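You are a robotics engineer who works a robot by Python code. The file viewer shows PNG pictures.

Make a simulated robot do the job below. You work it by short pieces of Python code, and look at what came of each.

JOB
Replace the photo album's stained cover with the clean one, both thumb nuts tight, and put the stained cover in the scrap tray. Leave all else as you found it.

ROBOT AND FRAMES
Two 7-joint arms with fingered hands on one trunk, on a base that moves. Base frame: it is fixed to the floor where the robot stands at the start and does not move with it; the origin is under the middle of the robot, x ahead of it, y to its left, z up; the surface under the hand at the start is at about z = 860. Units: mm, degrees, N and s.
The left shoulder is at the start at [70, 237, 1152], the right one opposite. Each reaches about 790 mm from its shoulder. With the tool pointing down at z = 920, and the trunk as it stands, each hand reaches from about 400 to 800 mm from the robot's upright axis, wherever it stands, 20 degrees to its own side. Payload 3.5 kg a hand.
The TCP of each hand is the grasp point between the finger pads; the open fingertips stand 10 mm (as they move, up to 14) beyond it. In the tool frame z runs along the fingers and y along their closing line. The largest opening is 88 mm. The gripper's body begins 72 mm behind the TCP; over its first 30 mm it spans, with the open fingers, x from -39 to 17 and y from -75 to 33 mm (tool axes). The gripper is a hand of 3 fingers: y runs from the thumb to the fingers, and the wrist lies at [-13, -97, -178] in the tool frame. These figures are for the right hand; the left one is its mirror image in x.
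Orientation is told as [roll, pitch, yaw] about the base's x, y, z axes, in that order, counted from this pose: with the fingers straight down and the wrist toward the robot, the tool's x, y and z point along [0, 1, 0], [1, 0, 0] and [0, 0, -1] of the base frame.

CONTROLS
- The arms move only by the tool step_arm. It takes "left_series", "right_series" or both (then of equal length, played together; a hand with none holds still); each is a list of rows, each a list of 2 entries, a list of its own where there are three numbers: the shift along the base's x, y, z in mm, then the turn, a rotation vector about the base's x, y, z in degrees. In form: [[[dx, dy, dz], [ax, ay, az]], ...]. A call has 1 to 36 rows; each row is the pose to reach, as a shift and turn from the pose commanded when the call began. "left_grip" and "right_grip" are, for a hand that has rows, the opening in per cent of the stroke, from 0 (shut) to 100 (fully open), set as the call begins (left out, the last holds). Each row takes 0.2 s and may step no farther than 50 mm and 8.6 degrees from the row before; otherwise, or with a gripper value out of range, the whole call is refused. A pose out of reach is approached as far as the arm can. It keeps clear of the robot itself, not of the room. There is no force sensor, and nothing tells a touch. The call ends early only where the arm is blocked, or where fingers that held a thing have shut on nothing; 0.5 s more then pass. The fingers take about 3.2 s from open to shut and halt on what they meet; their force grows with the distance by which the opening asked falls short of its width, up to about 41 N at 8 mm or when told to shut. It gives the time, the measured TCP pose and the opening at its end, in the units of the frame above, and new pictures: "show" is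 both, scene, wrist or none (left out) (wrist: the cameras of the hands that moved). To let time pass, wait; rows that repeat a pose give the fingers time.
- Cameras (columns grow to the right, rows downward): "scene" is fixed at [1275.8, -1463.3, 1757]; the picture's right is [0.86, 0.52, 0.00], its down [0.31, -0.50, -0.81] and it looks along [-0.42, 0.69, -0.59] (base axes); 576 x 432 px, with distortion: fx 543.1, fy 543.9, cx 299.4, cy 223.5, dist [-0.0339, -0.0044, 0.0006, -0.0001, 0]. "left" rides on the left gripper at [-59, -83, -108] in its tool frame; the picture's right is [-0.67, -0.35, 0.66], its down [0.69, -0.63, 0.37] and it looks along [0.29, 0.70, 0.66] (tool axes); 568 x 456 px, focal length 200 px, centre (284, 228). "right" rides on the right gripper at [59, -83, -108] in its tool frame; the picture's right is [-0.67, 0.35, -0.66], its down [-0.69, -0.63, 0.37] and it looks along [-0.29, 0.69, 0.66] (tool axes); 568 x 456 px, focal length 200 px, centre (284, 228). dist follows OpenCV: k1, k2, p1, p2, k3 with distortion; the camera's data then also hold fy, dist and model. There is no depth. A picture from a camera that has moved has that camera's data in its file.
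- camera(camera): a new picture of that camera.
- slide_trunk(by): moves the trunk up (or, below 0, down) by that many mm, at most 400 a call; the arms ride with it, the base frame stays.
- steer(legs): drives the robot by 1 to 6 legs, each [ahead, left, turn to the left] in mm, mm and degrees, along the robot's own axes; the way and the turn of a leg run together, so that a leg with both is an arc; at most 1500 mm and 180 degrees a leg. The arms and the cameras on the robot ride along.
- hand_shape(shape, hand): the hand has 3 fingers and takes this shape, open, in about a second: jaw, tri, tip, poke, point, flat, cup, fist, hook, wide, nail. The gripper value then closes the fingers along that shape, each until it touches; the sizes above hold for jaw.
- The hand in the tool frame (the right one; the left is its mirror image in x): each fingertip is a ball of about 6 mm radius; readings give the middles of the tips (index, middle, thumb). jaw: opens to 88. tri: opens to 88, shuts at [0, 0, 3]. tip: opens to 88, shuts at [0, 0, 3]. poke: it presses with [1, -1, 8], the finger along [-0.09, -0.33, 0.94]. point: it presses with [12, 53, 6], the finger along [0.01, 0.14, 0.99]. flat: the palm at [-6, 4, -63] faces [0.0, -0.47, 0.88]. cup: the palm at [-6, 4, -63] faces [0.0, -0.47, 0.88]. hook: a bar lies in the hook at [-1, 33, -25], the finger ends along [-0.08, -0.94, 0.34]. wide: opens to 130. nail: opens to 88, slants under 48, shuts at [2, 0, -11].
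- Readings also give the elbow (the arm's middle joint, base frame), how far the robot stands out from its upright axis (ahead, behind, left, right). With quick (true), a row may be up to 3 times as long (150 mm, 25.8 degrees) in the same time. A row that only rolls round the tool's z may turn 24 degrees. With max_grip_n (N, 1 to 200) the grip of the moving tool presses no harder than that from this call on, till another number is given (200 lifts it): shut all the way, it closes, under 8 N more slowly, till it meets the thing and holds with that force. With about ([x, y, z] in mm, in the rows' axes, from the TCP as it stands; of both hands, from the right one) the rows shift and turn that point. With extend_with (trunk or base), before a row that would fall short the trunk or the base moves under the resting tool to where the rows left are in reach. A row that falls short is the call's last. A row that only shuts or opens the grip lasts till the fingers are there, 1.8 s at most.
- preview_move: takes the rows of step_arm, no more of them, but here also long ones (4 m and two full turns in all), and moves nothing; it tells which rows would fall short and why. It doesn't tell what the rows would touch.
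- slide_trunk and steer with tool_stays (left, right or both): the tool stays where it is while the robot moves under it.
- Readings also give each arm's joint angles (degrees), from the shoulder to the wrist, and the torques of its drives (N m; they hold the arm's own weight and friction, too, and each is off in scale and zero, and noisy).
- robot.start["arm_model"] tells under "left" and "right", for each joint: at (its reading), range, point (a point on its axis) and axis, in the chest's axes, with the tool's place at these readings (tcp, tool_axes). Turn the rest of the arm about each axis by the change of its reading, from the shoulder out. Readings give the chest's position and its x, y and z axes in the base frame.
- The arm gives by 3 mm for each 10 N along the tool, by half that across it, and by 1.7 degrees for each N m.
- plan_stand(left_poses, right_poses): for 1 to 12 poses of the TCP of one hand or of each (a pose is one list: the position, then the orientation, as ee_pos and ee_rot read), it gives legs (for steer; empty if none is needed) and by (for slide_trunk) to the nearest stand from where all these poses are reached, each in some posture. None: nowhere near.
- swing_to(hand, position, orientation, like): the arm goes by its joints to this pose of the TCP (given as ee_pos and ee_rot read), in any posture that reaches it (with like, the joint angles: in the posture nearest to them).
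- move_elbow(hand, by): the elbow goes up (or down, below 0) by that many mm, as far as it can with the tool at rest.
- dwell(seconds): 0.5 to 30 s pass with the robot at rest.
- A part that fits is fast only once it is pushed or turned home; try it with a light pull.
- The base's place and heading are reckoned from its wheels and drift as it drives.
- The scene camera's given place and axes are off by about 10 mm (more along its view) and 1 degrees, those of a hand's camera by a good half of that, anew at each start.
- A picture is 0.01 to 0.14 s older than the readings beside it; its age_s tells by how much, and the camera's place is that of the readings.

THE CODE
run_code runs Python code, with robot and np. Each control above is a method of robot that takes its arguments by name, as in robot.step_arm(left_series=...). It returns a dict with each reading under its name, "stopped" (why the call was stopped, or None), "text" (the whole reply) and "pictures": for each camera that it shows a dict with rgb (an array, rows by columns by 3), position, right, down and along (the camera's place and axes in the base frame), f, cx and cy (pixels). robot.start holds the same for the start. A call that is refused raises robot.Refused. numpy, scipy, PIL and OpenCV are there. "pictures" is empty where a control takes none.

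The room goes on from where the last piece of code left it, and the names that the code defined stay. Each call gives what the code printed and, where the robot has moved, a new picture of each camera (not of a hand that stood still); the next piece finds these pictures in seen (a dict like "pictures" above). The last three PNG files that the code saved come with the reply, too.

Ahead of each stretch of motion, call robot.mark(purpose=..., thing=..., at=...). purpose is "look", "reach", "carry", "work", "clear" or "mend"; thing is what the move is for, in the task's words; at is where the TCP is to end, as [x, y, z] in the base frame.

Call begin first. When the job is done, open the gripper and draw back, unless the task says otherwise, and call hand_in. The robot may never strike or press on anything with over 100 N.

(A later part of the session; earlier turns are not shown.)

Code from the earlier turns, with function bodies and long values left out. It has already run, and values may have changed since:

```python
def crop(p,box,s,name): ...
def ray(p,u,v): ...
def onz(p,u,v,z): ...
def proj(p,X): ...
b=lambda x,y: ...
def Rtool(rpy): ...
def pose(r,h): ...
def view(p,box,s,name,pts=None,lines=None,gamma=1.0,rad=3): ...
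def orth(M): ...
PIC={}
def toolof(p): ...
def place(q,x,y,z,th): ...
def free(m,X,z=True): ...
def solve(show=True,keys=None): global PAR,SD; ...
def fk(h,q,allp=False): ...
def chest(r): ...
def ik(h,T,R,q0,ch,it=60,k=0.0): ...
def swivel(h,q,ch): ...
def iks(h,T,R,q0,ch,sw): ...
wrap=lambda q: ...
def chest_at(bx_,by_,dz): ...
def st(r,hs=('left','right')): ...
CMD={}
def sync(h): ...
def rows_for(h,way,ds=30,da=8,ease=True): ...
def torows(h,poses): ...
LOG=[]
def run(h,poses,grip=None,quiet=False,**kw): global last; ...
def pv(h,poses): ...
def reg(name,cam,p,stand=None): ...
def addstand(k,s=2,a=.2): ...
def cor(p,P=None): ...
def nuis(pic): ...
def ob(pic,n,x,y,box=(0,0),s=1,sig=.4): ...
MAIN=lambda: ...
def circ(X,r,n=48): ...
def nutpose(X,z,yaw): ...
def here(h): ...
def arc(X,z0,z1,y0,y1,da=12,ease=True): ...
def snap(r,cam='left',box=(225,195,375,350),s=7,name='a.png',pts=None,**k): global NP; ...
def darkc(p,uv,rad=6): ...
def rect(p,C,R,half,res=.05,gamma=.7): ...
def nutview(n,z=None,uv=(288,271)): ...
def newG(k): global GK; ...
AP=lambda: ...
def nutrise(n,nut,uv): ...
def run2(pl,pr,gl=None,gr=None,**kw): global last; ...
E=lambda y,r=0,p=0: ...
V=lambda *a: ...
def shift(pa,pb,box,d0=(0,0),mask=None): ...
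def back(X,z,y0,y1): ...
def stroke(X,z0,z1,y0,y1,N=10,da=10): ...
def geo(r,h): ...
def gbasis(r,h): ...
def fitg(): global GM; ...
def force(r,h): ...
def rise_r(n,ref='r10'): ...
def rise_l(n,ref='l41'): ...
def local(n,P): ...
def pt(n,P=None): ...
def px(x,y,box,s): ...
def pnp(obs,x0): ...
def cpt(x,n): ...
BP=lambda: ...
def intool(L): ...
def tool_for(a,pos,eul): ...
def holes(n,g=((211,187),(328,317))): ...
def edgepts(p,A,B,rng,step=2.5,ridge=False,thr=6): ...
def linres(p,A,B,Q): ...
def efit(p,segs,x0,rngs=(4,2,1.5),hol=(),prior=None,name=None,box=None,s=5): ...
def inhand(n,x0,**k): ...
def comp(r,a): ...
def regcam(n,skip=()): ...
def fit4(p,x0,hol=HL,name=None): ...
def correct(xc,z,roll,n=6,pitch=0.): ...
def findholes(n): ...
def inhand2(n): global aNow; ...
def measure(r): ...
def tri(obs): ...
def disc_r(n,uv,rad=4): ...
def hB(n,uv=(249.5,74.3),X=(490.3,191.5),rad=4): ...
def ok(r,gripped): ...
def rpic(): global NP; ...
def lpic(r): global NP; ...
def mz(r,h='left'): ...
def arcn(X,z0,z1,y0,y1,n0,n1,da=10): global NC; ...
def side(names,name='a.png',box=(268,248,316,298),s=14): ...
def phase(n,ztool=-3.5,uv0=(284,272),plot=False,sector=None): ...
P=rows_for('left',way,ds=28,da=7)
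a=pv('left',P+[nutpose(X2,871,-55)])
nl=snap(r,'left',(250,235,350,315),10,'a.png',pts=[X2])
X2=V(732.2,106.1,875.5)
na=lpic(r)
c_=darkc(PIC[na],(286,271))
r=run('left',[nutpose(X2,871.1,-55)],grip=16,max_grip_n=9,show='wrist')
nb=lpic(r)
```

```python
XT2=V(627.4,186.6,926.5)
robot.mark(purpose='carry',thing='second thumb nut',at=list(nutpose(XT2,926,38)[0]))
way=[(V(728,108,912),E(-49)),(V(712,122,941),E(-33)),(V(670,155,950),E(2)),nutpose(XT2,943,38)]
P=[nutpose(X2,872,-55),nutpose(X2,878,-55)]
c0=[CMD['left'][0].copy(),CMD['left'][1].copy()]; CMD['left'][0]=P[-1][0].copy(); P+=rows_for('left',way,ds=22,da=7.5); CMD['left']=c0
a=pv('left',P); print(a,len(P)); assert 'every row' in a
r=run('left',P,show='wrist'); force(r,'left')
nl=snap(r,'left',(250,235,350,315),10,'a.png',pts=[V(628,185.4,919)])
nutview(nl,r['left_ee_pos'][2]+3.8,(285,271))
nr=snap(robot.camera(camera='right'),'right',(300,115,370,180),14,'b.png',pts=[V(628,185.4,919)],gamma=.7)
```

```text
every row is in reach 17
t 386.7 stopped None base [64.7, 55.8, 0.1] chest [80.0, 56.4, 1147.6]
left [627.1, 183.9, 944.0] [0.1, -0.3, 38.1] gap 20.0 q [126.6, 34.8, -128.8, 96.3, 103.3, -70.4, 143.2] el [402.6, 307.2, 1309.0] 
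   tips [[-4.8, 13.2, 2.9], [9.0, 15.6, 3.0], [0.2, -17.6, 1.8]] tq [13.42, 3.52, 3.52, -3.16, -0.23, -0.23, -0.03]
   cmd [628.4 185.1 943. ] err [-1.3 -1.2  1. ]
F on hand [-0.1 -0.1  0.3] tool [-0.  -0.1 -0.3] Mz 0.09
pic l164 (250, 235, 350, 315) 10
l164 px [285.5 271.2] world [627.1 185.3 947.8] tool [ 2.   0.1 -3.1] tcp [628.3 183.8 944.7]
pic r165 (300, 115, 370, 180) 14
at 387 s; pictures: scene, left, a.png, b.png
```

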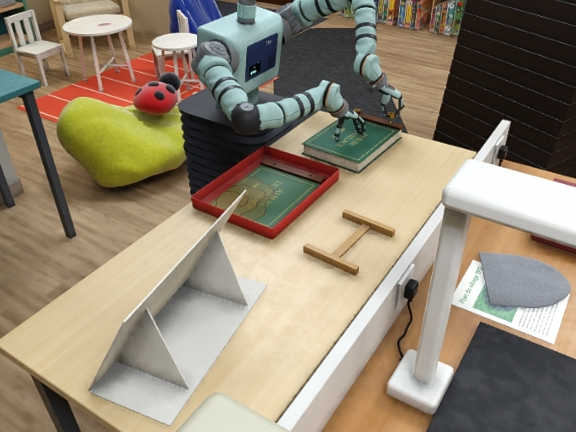

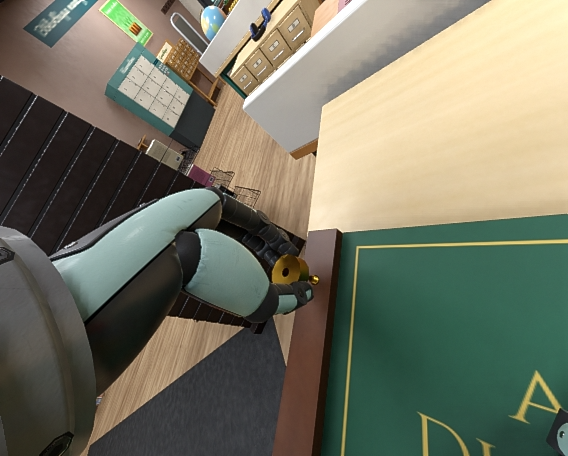

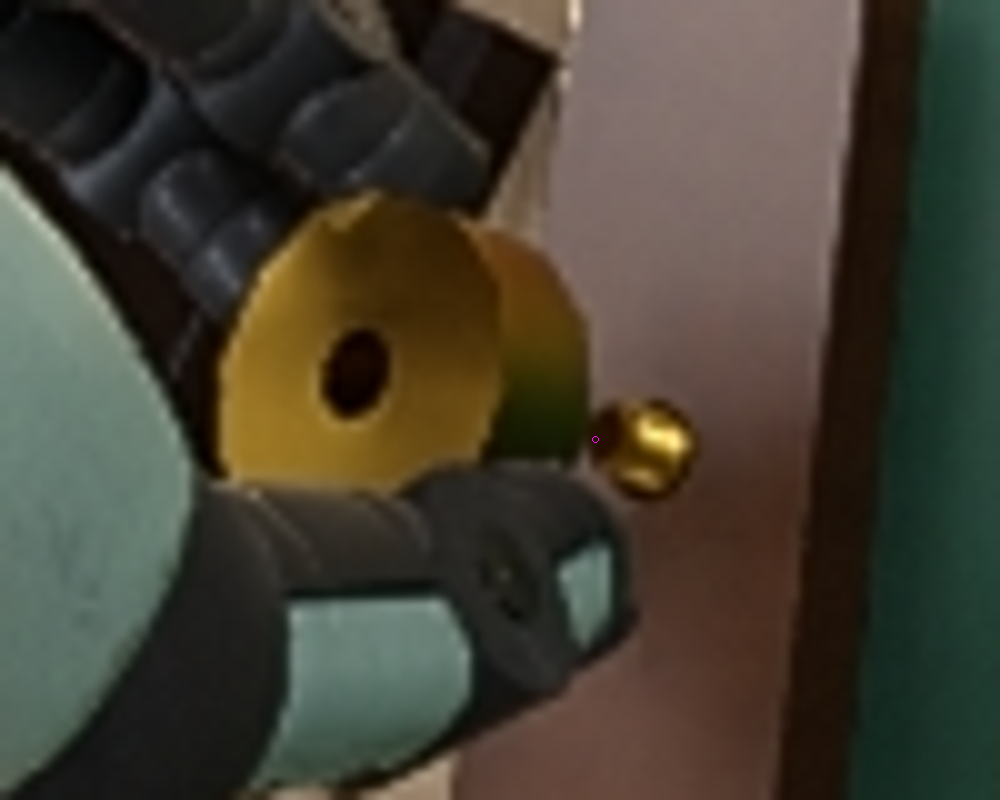

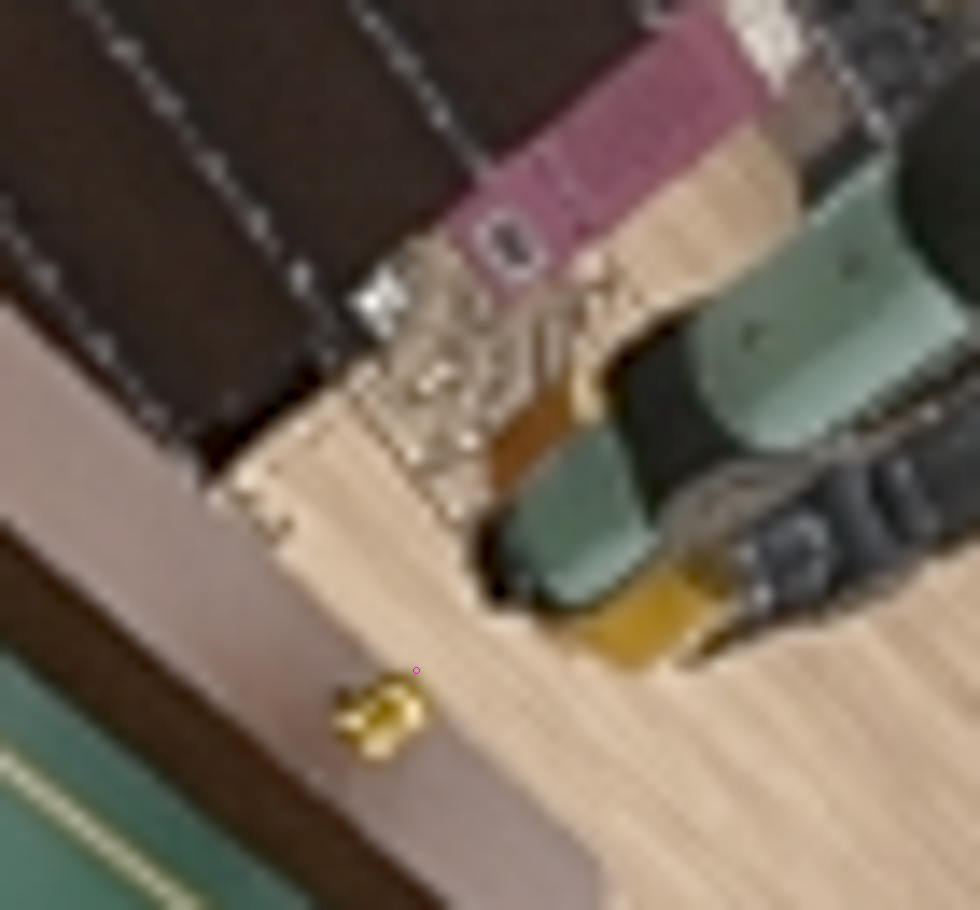

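```python
robot.mark(purpose='carry',thing='second thumb nut',at=list(nutpose(XT2,926,38)[0]))
last=robot.move_elbow(hand='left',by=-190); st(last,('left',)); print(last['text'][:300])
r=robot.camera(camera='left')
nl=snap(r,'left',(250,235,350,315),10,'a.png',pts=[V(628,185.4,919)])
nutview(nl,last['left_ee_pos'][2]+3.8,(285,271))
nr=snap(robot.camera(camera='right'),'right',(300,115,370,180),14,'b.png',pts=[V(628,185.4,919)],gamma=.7)
```

```text
t 388.6 stopped None base [64.7, 55.8, 0.1] chest [80.1, 57.6, 1149.3]
left [627.5, 184.6, 943.3] [0.1, 0.0, 38.0] gap 20.0 q [82.1, 41.6, -67.3, 96.7, 92.9, -127.9, 150.3] el [418.2, 396.6, 1120.5] 
   tips [[-4.8, 13.2, 2.9], [9.0, 15.6, 3.0], [0.2, -17.6, 1.8]] tq [14.67, 3.4, 5.97, 0.65, -0.45, -0.21, 0.05]
time_s: 388.6
left_ee_pos: [627.5, 184.6, 943.3]
left_ee_rot: [0.1, 0.0, 38.0]
left_finger_gap: 20.0
left_shape: jaw
left_fingertips: [[-4.8, 13.2, 2.9], [9.0, 15.6, 3.0], [0.2, -17.6, 1.8]]
left_joint angles: [82.1, 41.6, -67.3, 96.7, 92.9, -127.9, 150.3]
left_joint torques: [14.67, 3.4, 5.97, 0.65
pic l166 (250, 235, 350, 315) 10
l166 px [285.6 271.3] world [627.5 184.4 947.1] tool [ 1.3 -0.7 -4.1] tcp [628.9 183.8 943. ]
pic r167 (300, 115, 370, 180) 14
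at 389 s; pictures: scene, right, a.png, b.png
```

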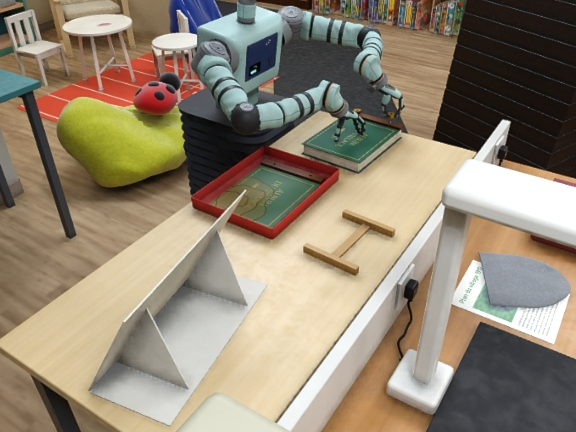

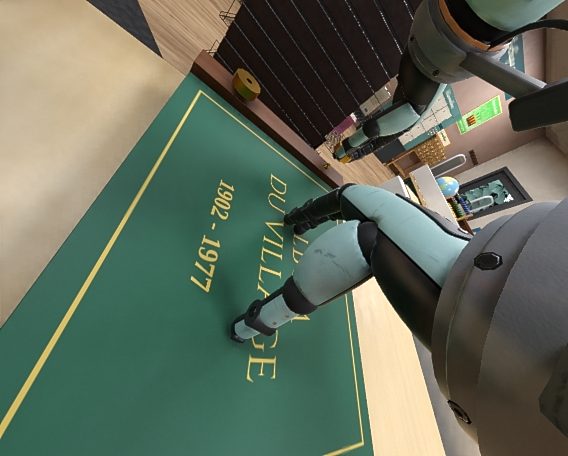

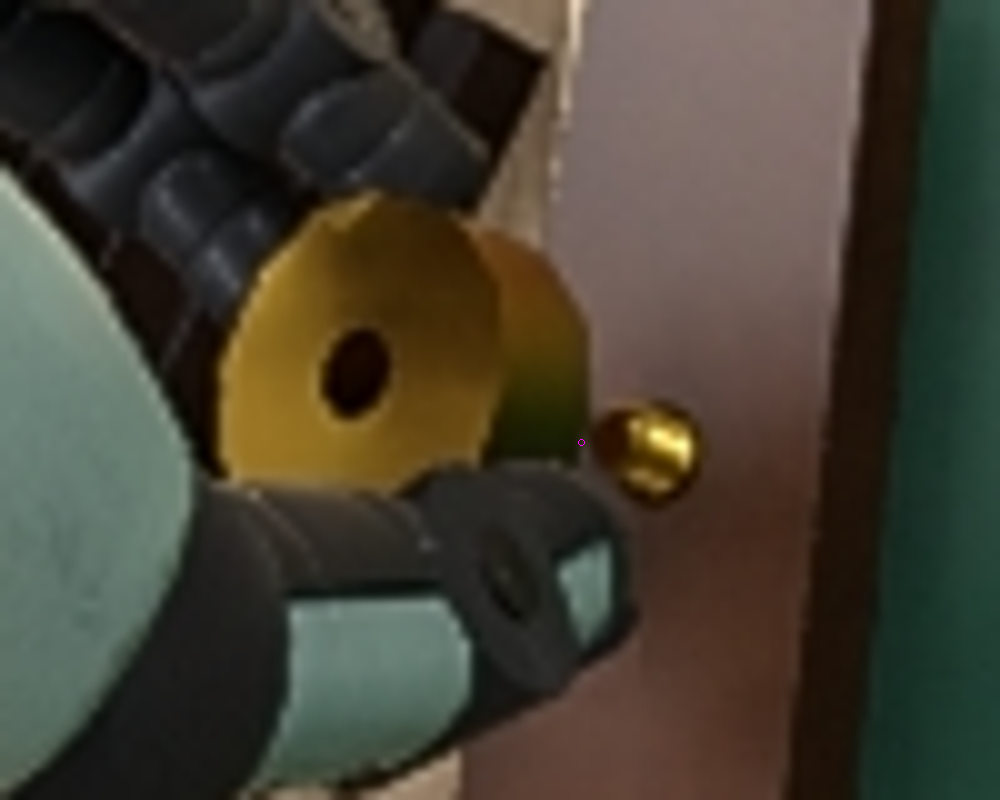

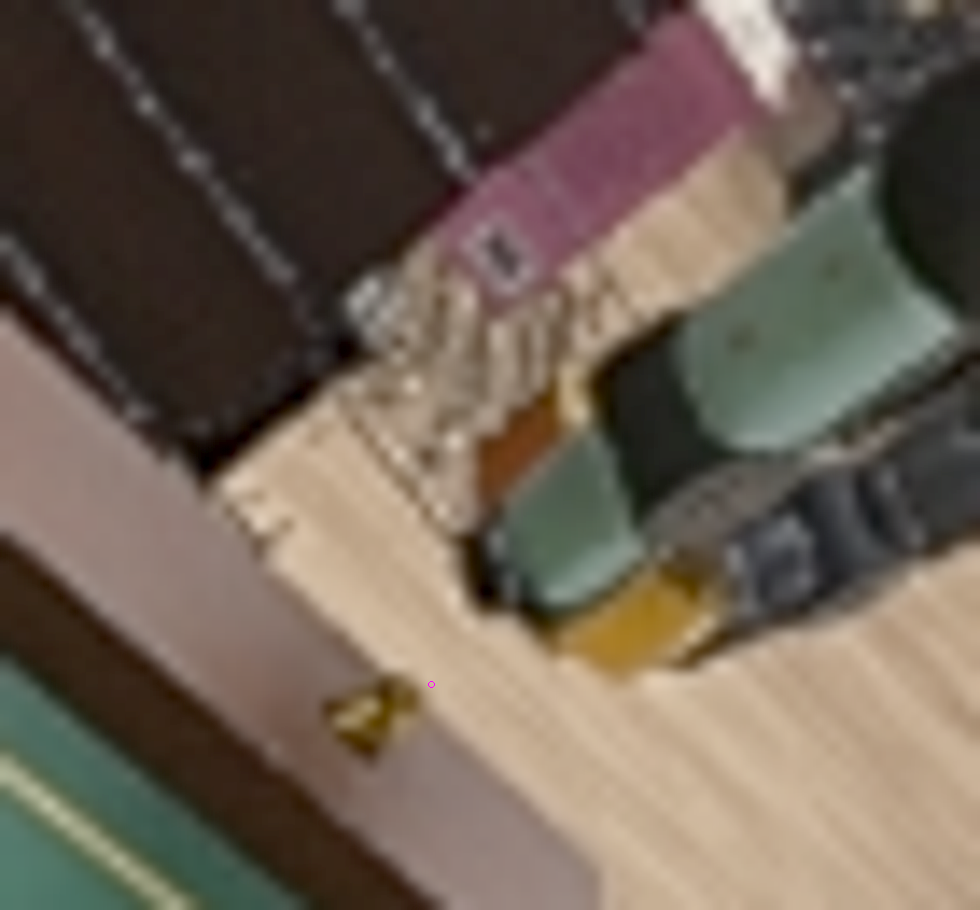

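```python
pl=cor(PIC['l166']); pr=cor(PIC['r167'])
print('tip',onz(pl,311.2,278.7,919),'hole',onz(pl,315.3,279.9,911.9),'nut',[onz(pl,285.6,271.3,z_) for z_ in (946.3,947.3,948.3)])
print('base tri',tri([(pl,(315.3,279.9)),(pr,(300+356/14-.5,115+728/14-.5))]))
Xn=onz(pl,285.6,271.3,947.3); Xp=onz(pl,315.3,279.9,911.9)
circ=lambda c,rad,dz=0:np.array([c+V(rad*np.cos(a),rad*np.sin(a),dz) for a in np.linspace(0,2*np.pi,37)])
q=dict(pr); d=V(300+356/14-.5,115+728/14-.5)-proj(pr,Xp)[0]; print(d); q['cx']=pr['cx']+d[0]; q['cy']=pr['cy']+d[1]
L=[circ(Xn,13.2),circ(Xn,13.2,-10),circ(Xp,4),circ(Xp,2.25,7)]
view(q,(315,135,360,175),22,'b.png',lines=L,gamma=.7); view(pl,(265,245,330,300),16,'a.png',lines=L)
```

```text
tip [628.2 182.  919. ] hole [628.6 182.9 911.9] nut [array([627.7, 185.1, 946.3]), array([627.5, 184.2, 947.3]), array([627.2, 183.2, 948.3])]
base tri (array([628.3, 185.4, 909.8]), [array([-1.2,  0.8]), array([0.1, 0.9])])
[-1.7 -1.4]
at 389 s; pictures: b.png, a.png
```

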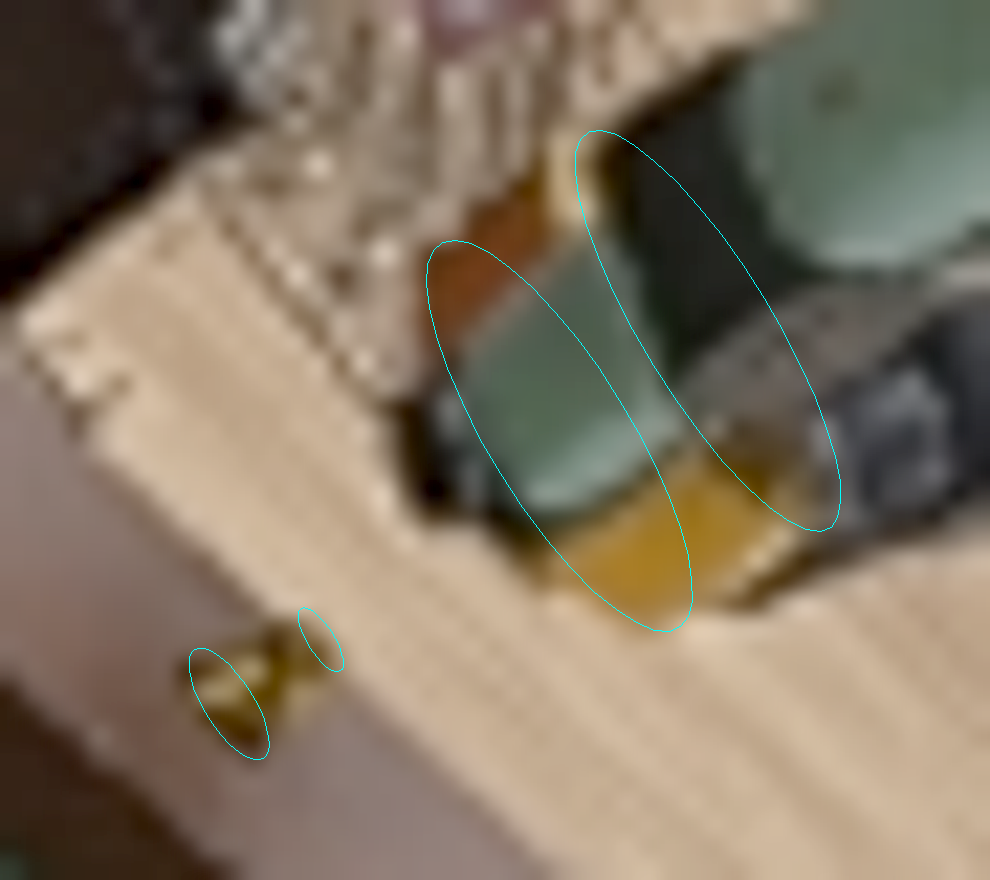

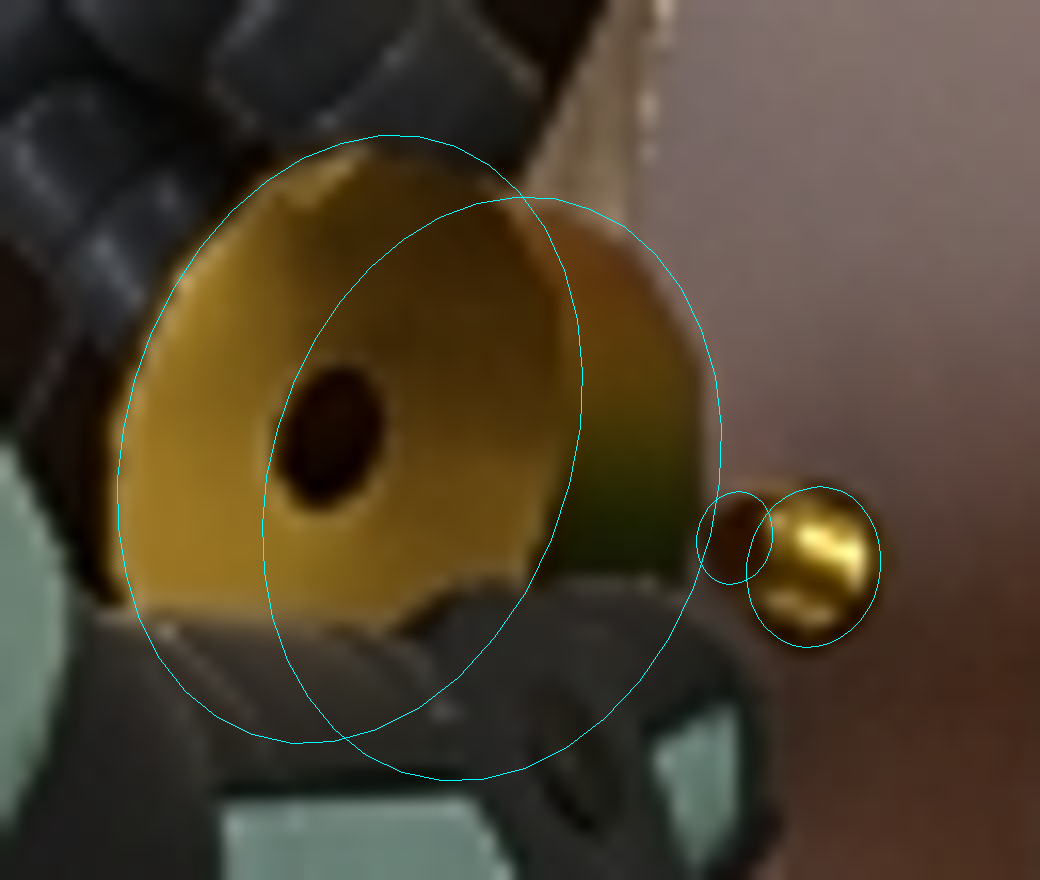

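```python
XT3=V(628.3,184.8,926.5)
r=run('left',[nutpose(XT3,z_,38) for z_ in (938,933,930.5,928.5,927,925.7,924.8)],show='wrist')
force(r,'left')
nl=snap(r,'left',(250,235,350,315),10,'a.png',pts=[V(0,0,0)])
nutview(nl,r['left_ee_pos'][2]+4,(285,271))
nr=snap(robot.camera(camera='right'),'right',(315,135,360,175),22,'b.png',pts=[V(0,0,0)],gamma=.7)
s_=shift(PIC['r167'],PIC[nr],(270,140,312,185)); print(s_); q2=dict(q); q2['rgb']=PIC[nr]['rgb']; q2['cx']+=s_[0]; q2['cy']+=s_[1]
view(q2,(315,135,360,175),22,'b.png',lines=[circ(Xp,13.2,18.4),circ(Xp,13.2,8.4),circ(Xp,4)],gamma=.7)
```

```text
t 392.5 stopped None base [64.7, 55.8, 0.1] chest [80.4, 57.8, 1149.2]
left [629.7, 182.4, 926.7] [0.1, -0.1, 38.0] gap 19.8 q [80.6, 40.4, -68.0, 95.8, 89.8, -126.1, 149.7] el [422.2, 396.5, 1111.9] 
   tips [[-5.3, 14.8, 2.6], [9.0, 15.6, 3.0], [0.2, -17.6, 1.8]] tq [13.72, 2.49, 5.79, 0.91, 0.0, 0.16, 0.0]
   cmd [629.3 183.3 924.8] err [ 0.4 -0.9  1.9]
F on hand [0.7 1.6 1.5] tool [ 0.8  1.5 -1.5] Mz 0.05
pic l168 (250, 235, 350, 315) 10
l168 px [285.1 270.4] world [628.7 183.1 930.7] tool [ 1.3 -0.  -4.3] tcp [629.5 182.1 926.4]
pic r169 (315, 135, 360, 175) 22
[ 0.6 -0. ]
at 393 s; pictures: scene, right, left, a.png, b.png
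```

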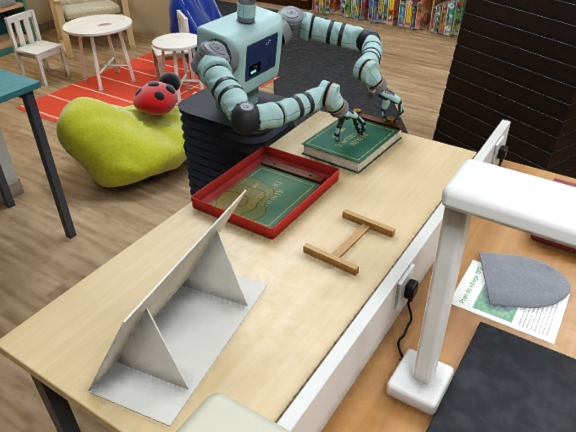

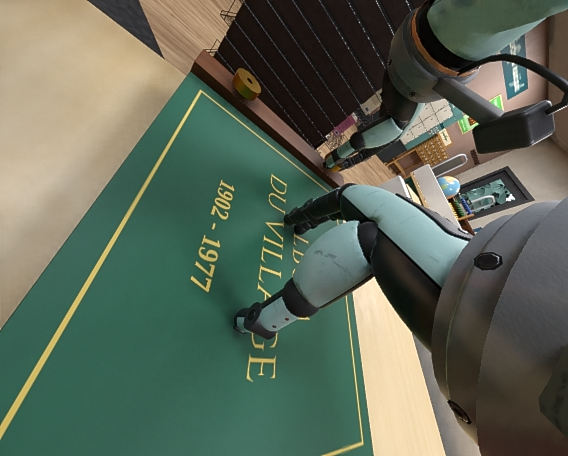

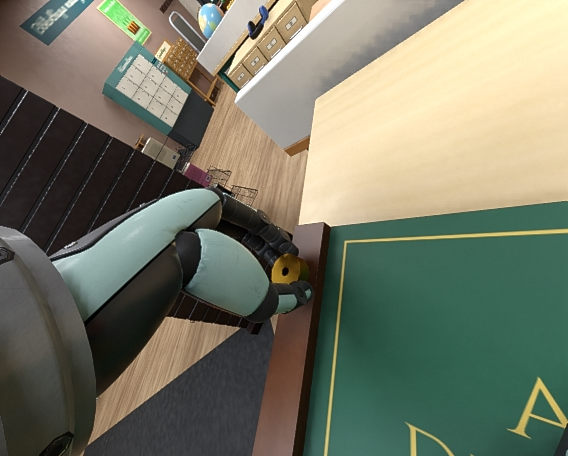

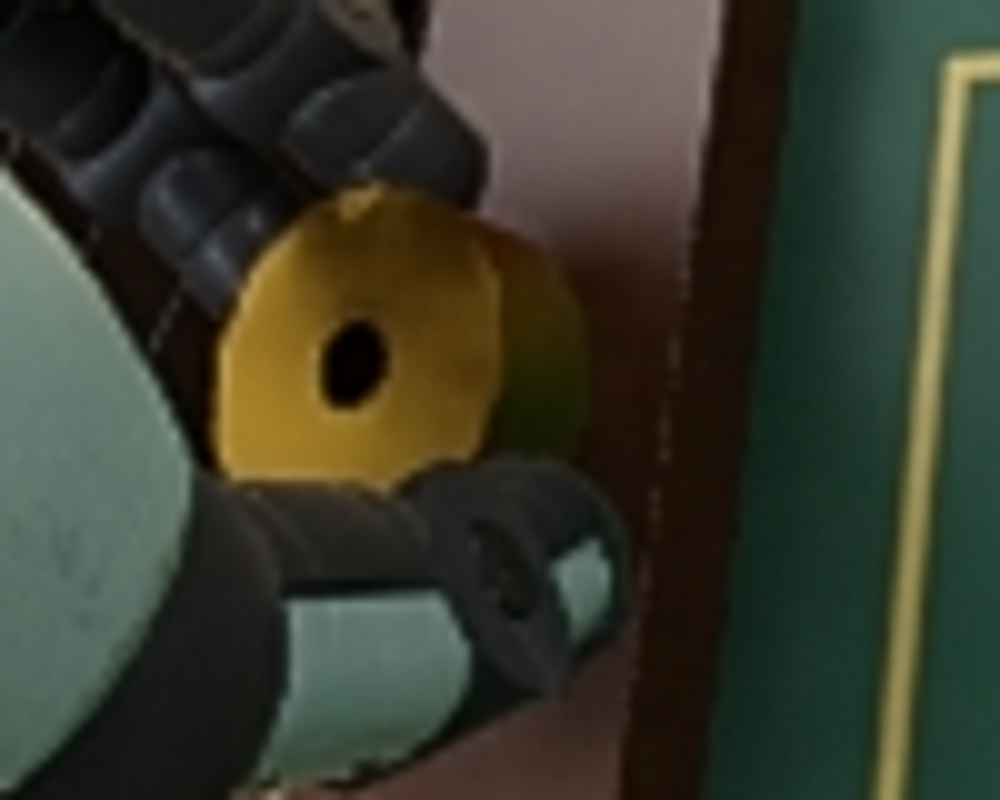

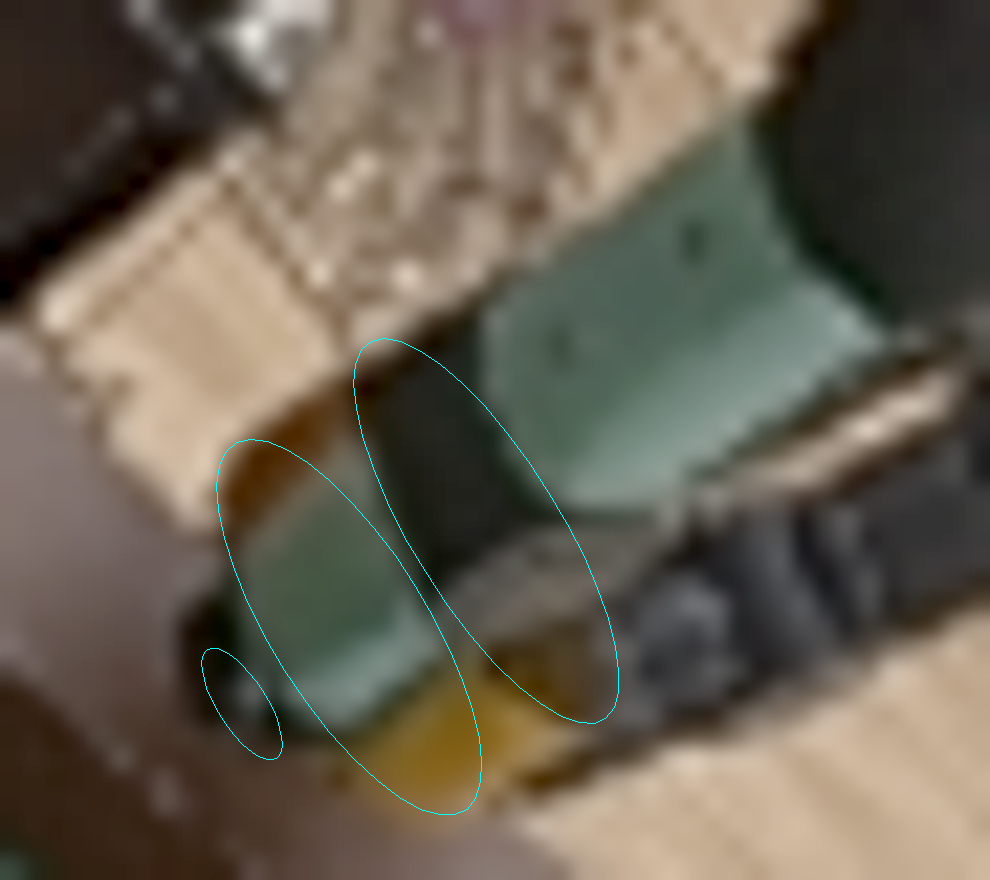

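```python
XT4=V(627.7,186.1,926.5)
robot.mark(purpose='work',thing='second thumb nut',at=list(nutpose(XT4,924,-127)[0]))
n_=17; w=np.r_[.5,np.ones(n_-1),.5]
P=[nutpose(XT3+(XT4-XT3)*min(1,1.6*s),924.4-.9*s,38-165*s) for s in np.cumsum(w)/w.sum()]
r=run('left',P,show='wrist'); force(r,'left')
nl2=lpic(r); nutview(nl2,929.8,(285,271)); print(phase(nl),phase(nl2)); side([nl,nl2])
def farview(n,h,name='b.png'):
    s_=shift(PIC['r167'],PIC[n],(270,140,312,185)); q2=dict(q); q2['rgb']=PIC[n]['rgb']; q2['cx']+=s_[0]; q2['cy']+=s_[1]
    view(q2,(310,140,355,180),22,name,lines=[circ(Xp,13.2,h),circ(Xp,13.2,h-10)] if h else None,gamma=.7); return q2
nr=rpic(); farview(nr,18)
```

```text
t 396.7 stopped None base [64.7, 55.8, 0.1] chest [79.9, 57.5, 1149.2]
left [626.8, 187.1, 924.7] [-0.2, -0.4, -127.4] gap 19.9 q [78.8, 33.2, -50.8, 48.7, 148.9, -122.9, -53.4] el [427.8, 362.6, 1096.6] 
   tips [[-6.0, 15.4, 2.8], [9.0, 15.6, 3.0], [-1.4, -17.5, 2.0]] tq [15.11, 4.65, 3.29, 1.16, -0.22, 0.08, -0.08]
   cmd [626.4 187.3 923.5] err [ 0.4 -0.2  1.2]
F on hand [-2.4  0.3  4.3] tool [-2.1  1.3 -4.3] Mz 0.02
l170 px [285. 270.] world [628.4 184.8 929.8] tool [ 1.1  0.2 -4.5] tcp [627.5 185.6 925.3]
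(np.float64(26.9), np.float64(0.179), np.float64(12.92)) (np.float64(13.8), np.float64(0.212), np.float64(13.23))
at 399 s; pictures: scene, left, a.png, b.png
```

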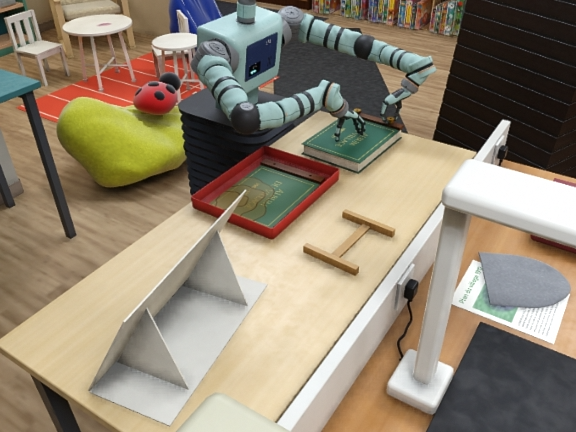

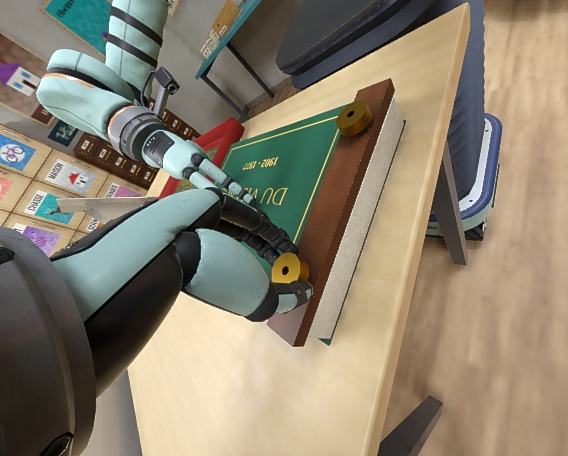

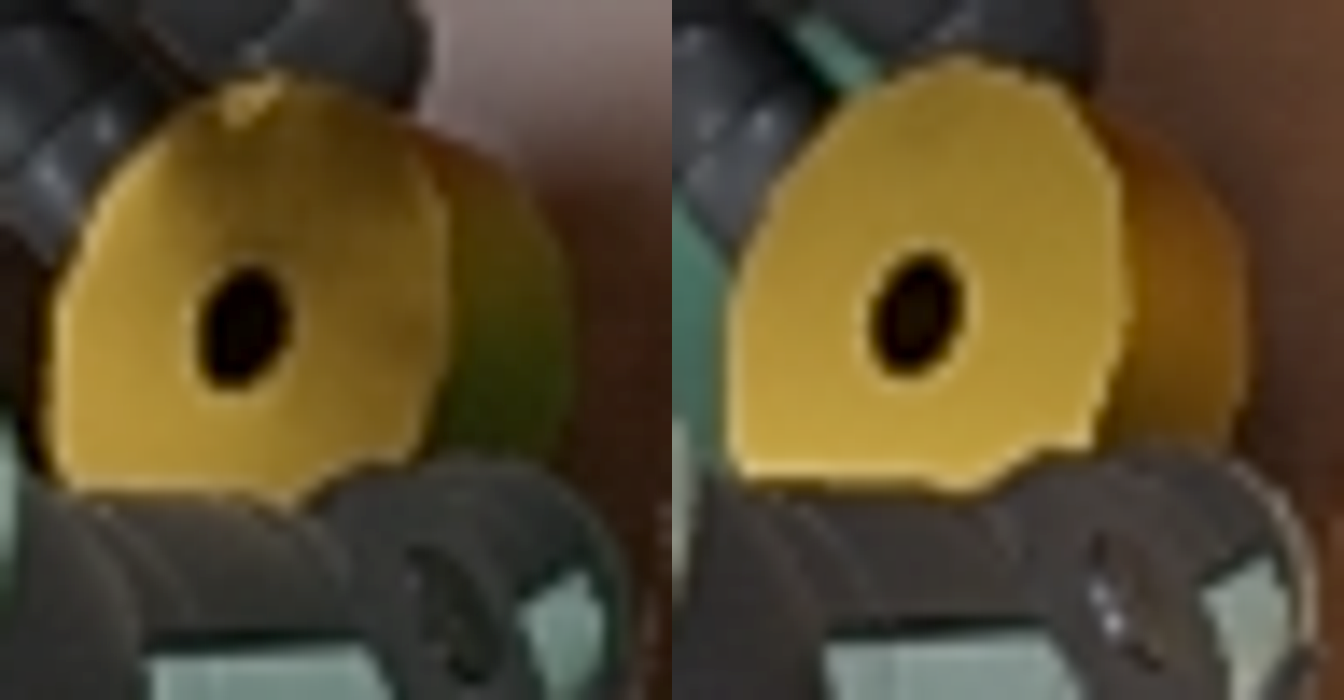

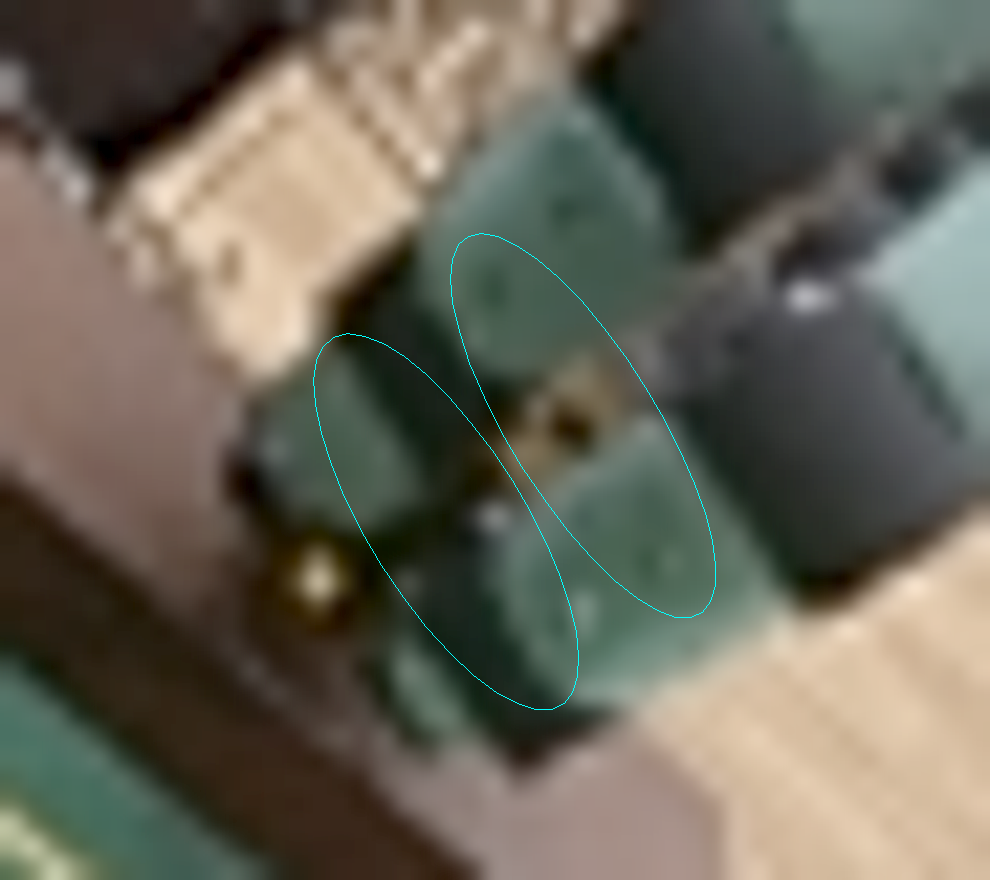

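```python
NC=V(1.9,0.1,0); z=925.0; OP=[]; PH=[]
def hT(n):
    # height of the far nut from the left camera at yaw 38, relative to the first such picture
    a=OP[0]; s1=shift(PIC[a],PIC[n],(318,215,365,300)); c0=darkc(PIC[a],(285,271)); c1=darkc(PIC[n],(285,271))
    p=cor(PIC[a]); X=onz(p,*c0,929.5); d=proj(p,X+V(0,0,1))[0]-c0
    k=((onz(p,343,245,905)-p['position'])@p['along'])/((X-p['position'])@p['along']); e=c1-c0-s1*k
    return round(float(e@d/(d@d)),2)
def cyc(k,N=10):
    global z
    for i in range(k):
        r=back(XT4,z,-127,38); n=lpic(r); OP.append(n); nutview(n,z+4.3,(285,271)); PH.append(phase(n)[0]); nr=rpic()
        print('  dz',hT(n),'turned',None if len(PH)<2 else round(148+(PH[-2]-PH[-1]-148)%30,1),'elbow',r['left_elbow'][2],r['left_joint angles'],nr)
        if not ok(r,False) or np.linalg.norm(darkc(PIC[n],(285,271))-V(285.5,271))>3: return False
        r=stroke(XT4,z,z-.8,38,-127,N=N,da=11); F=force(r,'left'); nutview(lpic(r),z+3.9,(285,271))
        z-=.46
        if not ok(r,True) or np.linalg.norm(F)>10: return False
    return True
print(cyc(2)); side(OP[-2:])
```

```text
l172 px [286.1 270.4] world [628.2 183.9 929.3] tool [ 0.8 -0.2 -3.9] tcp [628.9 183.3 925.5]
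  dz 0.0 turned None elbow 1116.2 [81.4, 41.3, -69.6, 96.3, 89.5, -124.1, 149.4] r173
t 409.1 stopped None base [64.7, 55.8, 0.1] chest [80.2, 57.4, 1149.2]
left [626.7, 186.6, 924.8] [0.0, -0.2, -127.1] gap 19.9 q [79.0, 33.7, -51.8, 49.4, 149.1, -121.9, -53.7] el [427.1, 365.1, 1097.9] 
   tips [[-5.1, 15.4, 3.0], [10.2, 15.0, 2.8], [-0.2, -17.4, 1.9]] tq [15.87, 3.45, 4.41, 1.92, 0.57, 0.52, -0.05]
   cmd [626.2 187.3 924.2] err [ 0.5 -0.7  0.6]
F on hand [-0.6  2.8  2. ] tool [-2.2 -1.9 -2. ] Mz 0.04
l174 px [285.3 270.6] world [629.4 186.2 928.9] tool [ 1.  -0.6 -4.7] tcp [628.2 186.3 924.2]
l175 px [286.  269.3] world [627.1 184.6 928.8] tool [ 0.6  0.6 -3.7] tcp [627.  183.8 925.1]
  dz -0.55 turned 156.4 elbow 1119.5 [82.3, 41.6, -71.0, 96.5, 89.7, -122.9, 149.7] r176
t 418.3 stopped None base [64.7, 55.8, 0.1] chest [79.5, 57.4, 1148.6]
left [625.8, 186.8, 924.4] [0.1, -0.4, -127.0] gap 21.4 q [79.0, 34.1, -52.5, 49.8, 149.3, -121.0, -54.2] el [425.0, 367.8, 1099.8] 
   tips [[-4.8, 14.9, 2.7], [8.6, 15.8, 2.5], [0.1, -17.0, 2.1]] tq [16.42, 4.27, 4.02, 1.55, 0.24, 0.26, -0.02]
   cmd [626.2 187.3 923.7] err [-0.4 -0.5  0.7]
F on hand [-1.1  0.9  1.5] tool [-1.4 -0.  -1.5] Mz 0.01
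l177 px [284.6 270.8] world [629.2 185.6 928.4] tool [ 1.7 -0.1 -4.4] tcp [627.8 186.5 924.1]
True
at 418 s; pictures: scene, a.png
```

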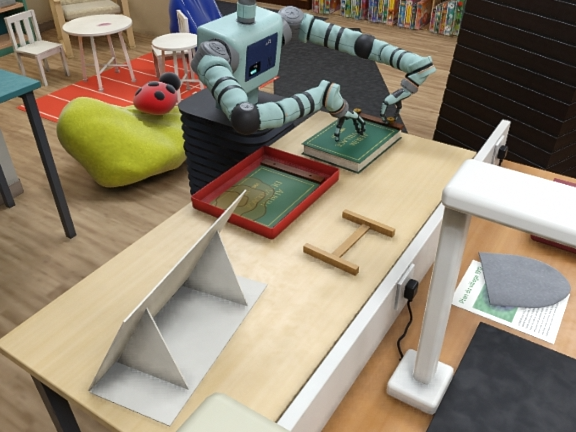

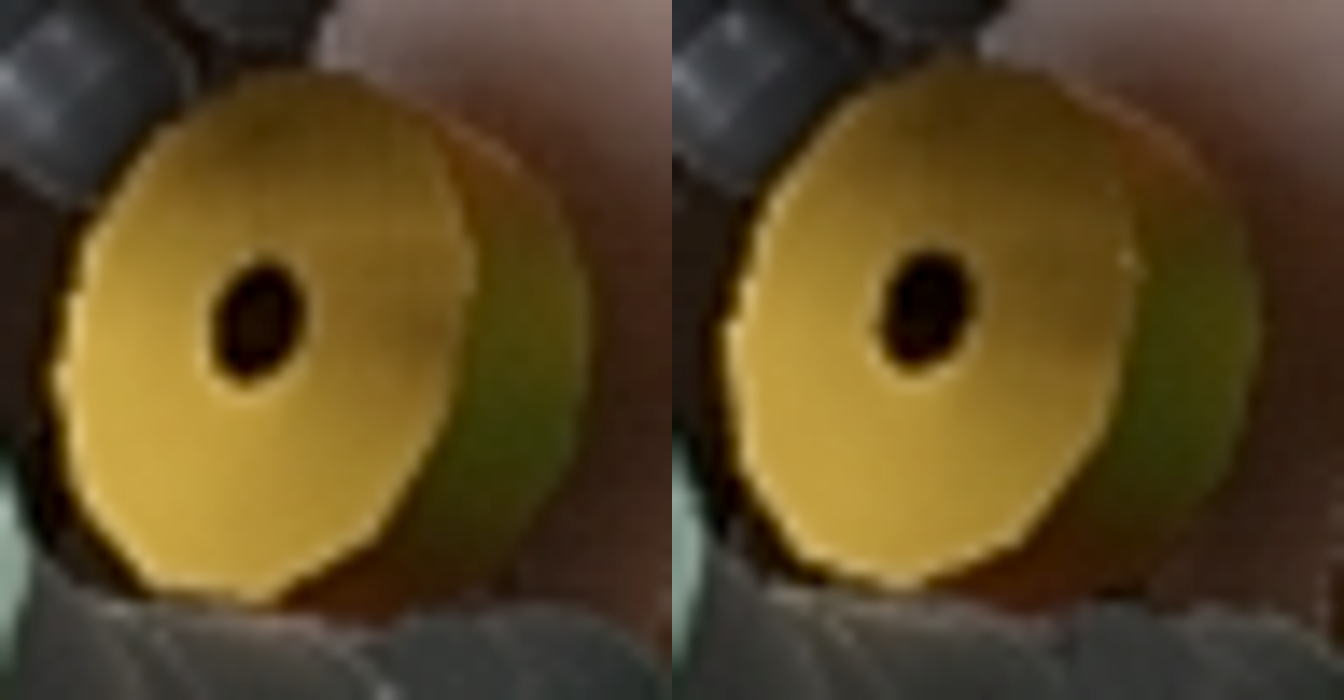

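```python
print(cyc(5)); side([OP[0],OP[-1]]); print(z,PH)
```

```text
l178 px [285.9 269.8] world [629.1 184.6 928.4] tool [ 1.2  0.8 -3.1] tcp [629.2 183.2 925.3]
  dz -0.9 turned 164.9 elbow 1127.9 [84.8, 42.2, -74.1, 96.3, 90.7, -120.4, 149.6] r179
t 429.6 stopped None base [64.7, 55.8, 0.1] chest [80.5, 55.4, 1146.9]
left [625.6, 186.5, 923.8] [-0.1, -0.3, -127.3] gap 21.4 q [79.8, 34.4, -54.3, 49.6, 150.3, -120.2, -54.9] el [425.9, 365.8, 1100.9] 
   tips [[-4.6, 16.0, 2.6], [9.0, 15.7, 3.1], [-1.3, -16.7, 2.1]] tq [16.19, 4.21, 4.08, 1.49, 0.58, 0.16, 0.05]
   cmd [626.2 187.3 923.3] err [-0.6 -0.8  0.5]
F on hand [1.6 0.7 0.4] tool [ 0.8 -1.5 -0.4] Mz 0.04
l180 px [285.2 270.1] world [628.  185.2 928. ] tool [ 1.1 -0.  -4.5] tcp [627.2 185.8 923.5]
l181 px [285.7 269.6] world [627.3 185.7 927.9] tool [ 1.2  1.  -3.1] tcp [627.3 184.1 924.8]
  dz -1.37 turned 158.7 elbow 1139.1 [86.4, 42.6, -76.3, 96.2, 91.2, -118.4, 149.6] r182
t 438.8 stopped None base [64.7, 55.8, 0.1] chest [79.4, 57.0, 1148.1]
left [625.2, 186.4, 923.7] [-0.2, -0.3, -127.0] gap 21.7 q [80.3, 34.7, -55.8, 49.5, 151.1, -119.3, -55.5] el [428.5, 368.5, 1105.9] 
   tips [[-4.8, 15.7, 3.2], [8.4, 15.0, 3.0], [0.2, -16.9, 2.1]] tq [16.05, 4.31, 3.87, 1.06, 0.37, 0.06, 0.01]
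   cmd [626.2 187.3 922.8] err [-1.  -0.9  0.9]
F on hand [0.7 0.2 1.2] tool [ 0.5 -0.6 -1.2] Mz 0.05
l183 px [285.2 270.1] world [628.2 183.6 927.5] tool [ 1.6  0.7 -3.6] tcp [627.4 185.  924. ]
l184 px [286.2 270.2] world [627.9 181.7 927.5] tool [-0.1 -1.1 -5.1] tcp [628.8 182.4 922.4]
  dz -1.5 turned 155.2 elbow 1144.3 [87.2, 42.7, -77.7, 96.0, 91.1, -117.0, 149.4] r185
t 447.8 stopped None base [64.7, 55.8, 0.1] chest [79.5, 56.1, 1149.9]
left [625.4, 185.8, 923.2] [0.3, -0.2, -127.0] gap 19.5 q [80.1, 35.1, -56.4, 50.2, 151.0, -118.1, -56.3] el [429.9, 369.2, 1105.4] 
   tips [[-6.0, 14.7, 3.1], [10.3, 14.9, 2.9], [-1.0, -17.4, 1.5]] tq [16.08, 4.6, 3.91, 1.11, 0.19, 0.14, -0.01]
   cmd [626.2 187.3 922.4] err [-0.8 -1.5  0.8]
F on hand [-0.6  0.3  1.7] tool [-0.7  0.2 -1.7] Mz 0.02
l186 px [285.3 271.3] world [627.8 183.8 927.1] tool [ 2.   0.1 -3.3] tcp [626.2 185.  923.8]
l187 px [286.4 270.3] world [627.  185.1 927. ] tool [ 0.9  0.1 -3.3] tcp [627.5 184.3 923.7]
  dz -1.41 turned 163.1 elbow 1148.6 [89.0, 43.1, -80.0, 96.5, 91.4, -115.5, 150.1] r188
t 457.1 stopped None base [64.7, 55.8, 0.1] chest [79.1, 56.9, 1148.8]
left [625.9, 186.7, 922.6] [0.0, -0.1, -127.4] gap 18.0 q [81.2, 35.4, -58.6, 49.8, 152.3, -117.5, -57.2] el [426.2, 370.1, 1107.0] 
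   tips [[-5.9, 15.0, 3.7], [9.1, 14.5, 4.6], [0.4, -17.1, 3.2]] tq [15.74, 5.04, 4.04, 1.13, 0.21, 0.24, -0.01]
   cmd [626.2 187.3 921.9] err [-0.3 -0.6  0.7]
F on hand [-0.9  0.6  1.8] tool [-1.1  0.1 -1.8] Mz 0.01
l189 px [285.7 270.5] world [628.1 186.2 926.6] tool [ 0.8 -0.6 -4.5] tcp [627.1 186.1 922.1]
l190 px [285.8 269.2] world [627.9 183.6 926.5] tool [ 0.7  0.8 -3.7] tcp [627.8 182.5 922.8]
  dz -2.14 turned 164.3 elbow 1148.7 [88.7, 43.0, -79.7, 96.4, 91.3, -115.6, 149.9] r191
t 466.3 stopped None base [64.7, 55.8, 0.1] chest [78.9, 57.5, 1148.8]
left [624.6, 186.4, 920.9] [0.2, -0.2, -127.1] gap 19.9 q [80.6, 35.4, -57.5, 50.1, 151.6, -117.8, -56.8] el [427.9, 368.7, 1103.8] 
   tips [[-4.7, 14.4, 2.8], [8.5, 15.8, 3.3], [-0.2, -16.9, 2.3]] tq [16.28, 4.48, 4.95, 1.43, 0.48, 0.58, -0.11]
   cmd [626.2 187.3 921.4] err [-1.6 -0.9 -0.5]
F on hand [-2.2  2.4  1. ] tool [-3.2 -0.6 -1. ] Mz 0.07
l192 px [284.  270.8] world [627.3 185.2 926.1] tool [ 1.5 -0.5 -5.5] tcp [625.8 185.7 920.7]
True
921.7799999999997 [np.float64(11.7), np.float64(5.3), np.float64(20.4), np.float64(11.7), np.float64(6.5), np.float64(23.4), np.float64(9.1)]
at 466 s; pictures: scene, a.png
```

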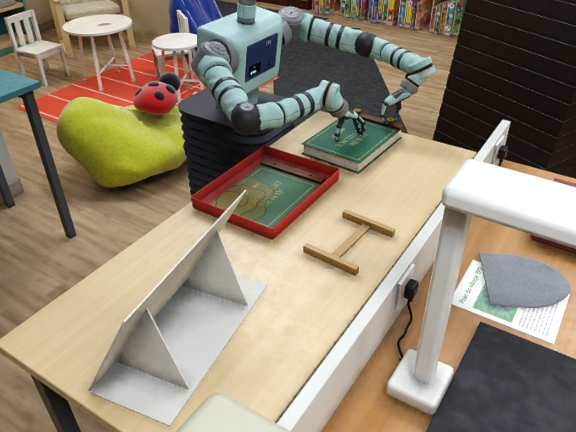

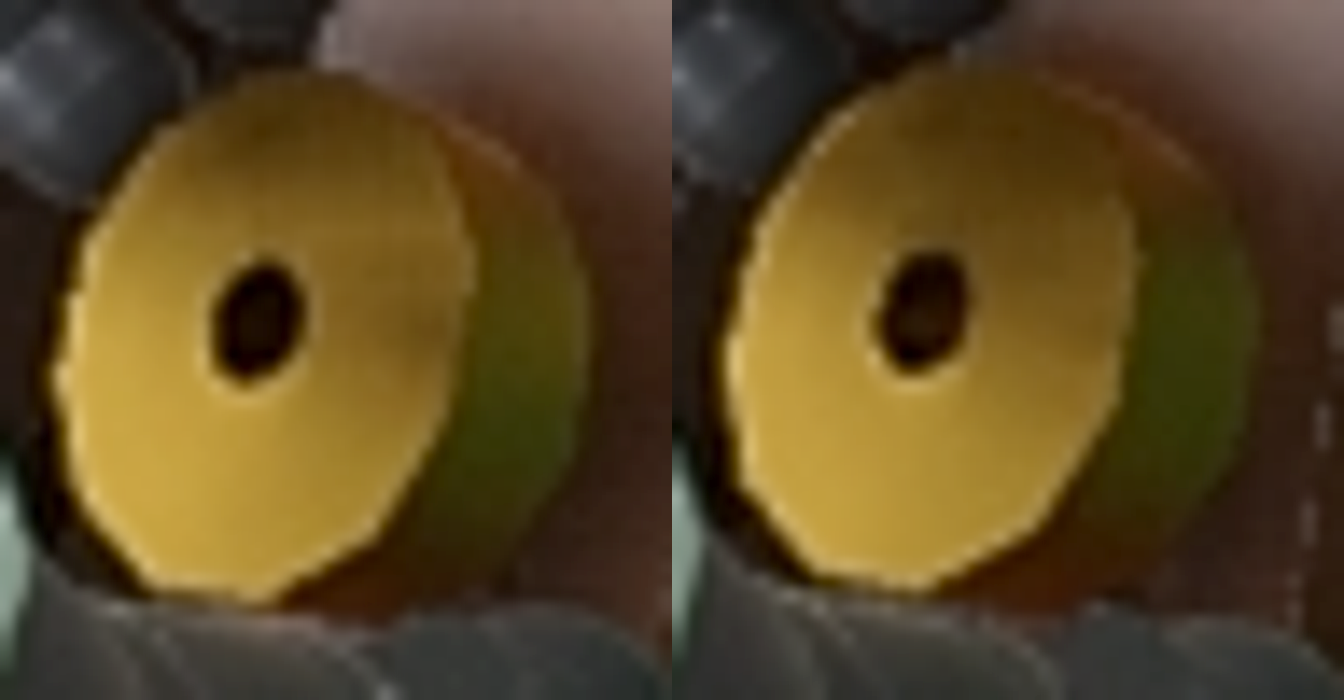

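```python
z=922.6
good=cyc(1,N=12); print(good, 'mz',mz(last)[3].round(2))
assert good
z=922.2
r=back(XT4,z,-127,38); n0=lpic(r); OP.append(n0); nutview(n0,925.9,(285,271)); PH.append(phase(n0)[0]); nr=rpic()
print('  dz',hT(n0),'turned',round(148+(PH[-2]-PH[-1]-148)%30,1),'elbow',r['left_elbow'][2],r['left_joint angles'],nr)
side(OP[-2:]); farview(nr,14.2)
```

```text
l193 px [287.  269.7] world [627.9 184.5 926.9] tool [ 0.7  0.7 -2.5] tcp [627.8 183.5 924.4]
  dz -2.69 turned 162.2 elbow 1149.9 [88.2, 43.1, -79.2, 96.4, 91.2, -115.7, 149.9] r194
t 477.5 stopped None base [64.7, 55.8, 0.1] chest [79.6, 56.1, 1147.6]
left [625.2, 186.9, 922.0] [0.2, -0.4, -127.3] gap 19.1 q [80.6, 34.9, -57.3, 49.2, 151.7, -118.2, -57.2] el [427.5, 365.7, 1106.9] 
   tips [[-5.3, 15.1, 2.7], [9.4, 15.0, 3.7], [0.0, -16.8, 2.1]] tq [15.88, 5.1, 4.49, 0.64, -0.05, 0.05, -0.04]
   cmd [626.2 187.3 921.8] err [-1.  -0.4  0.2]
F on hand [-1.9 -0.6  1.7] tool [-1.1  1.6 -1.7] Mz 0.02
l195 px [286.2 270.8] world [627.8 185.5 926.5] tool [ 1.  -0.5 -3.7] tcp [626.8 185.7 922.8]
True mz 0.02
l196 px [286.3 269.7] world [627.2 183.5 925.9] tool [ 0.7  0.4 -3.4] tcp [627.4 182.7 922.5]
  dz -2.74 turned 163.2 elbow 1152.8 [89.5, 43.3, -81.0, 96.5, 91.4, -114.3, 149.9] r197
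at 482 s; pictures: scene, left, a.png, b.png
```

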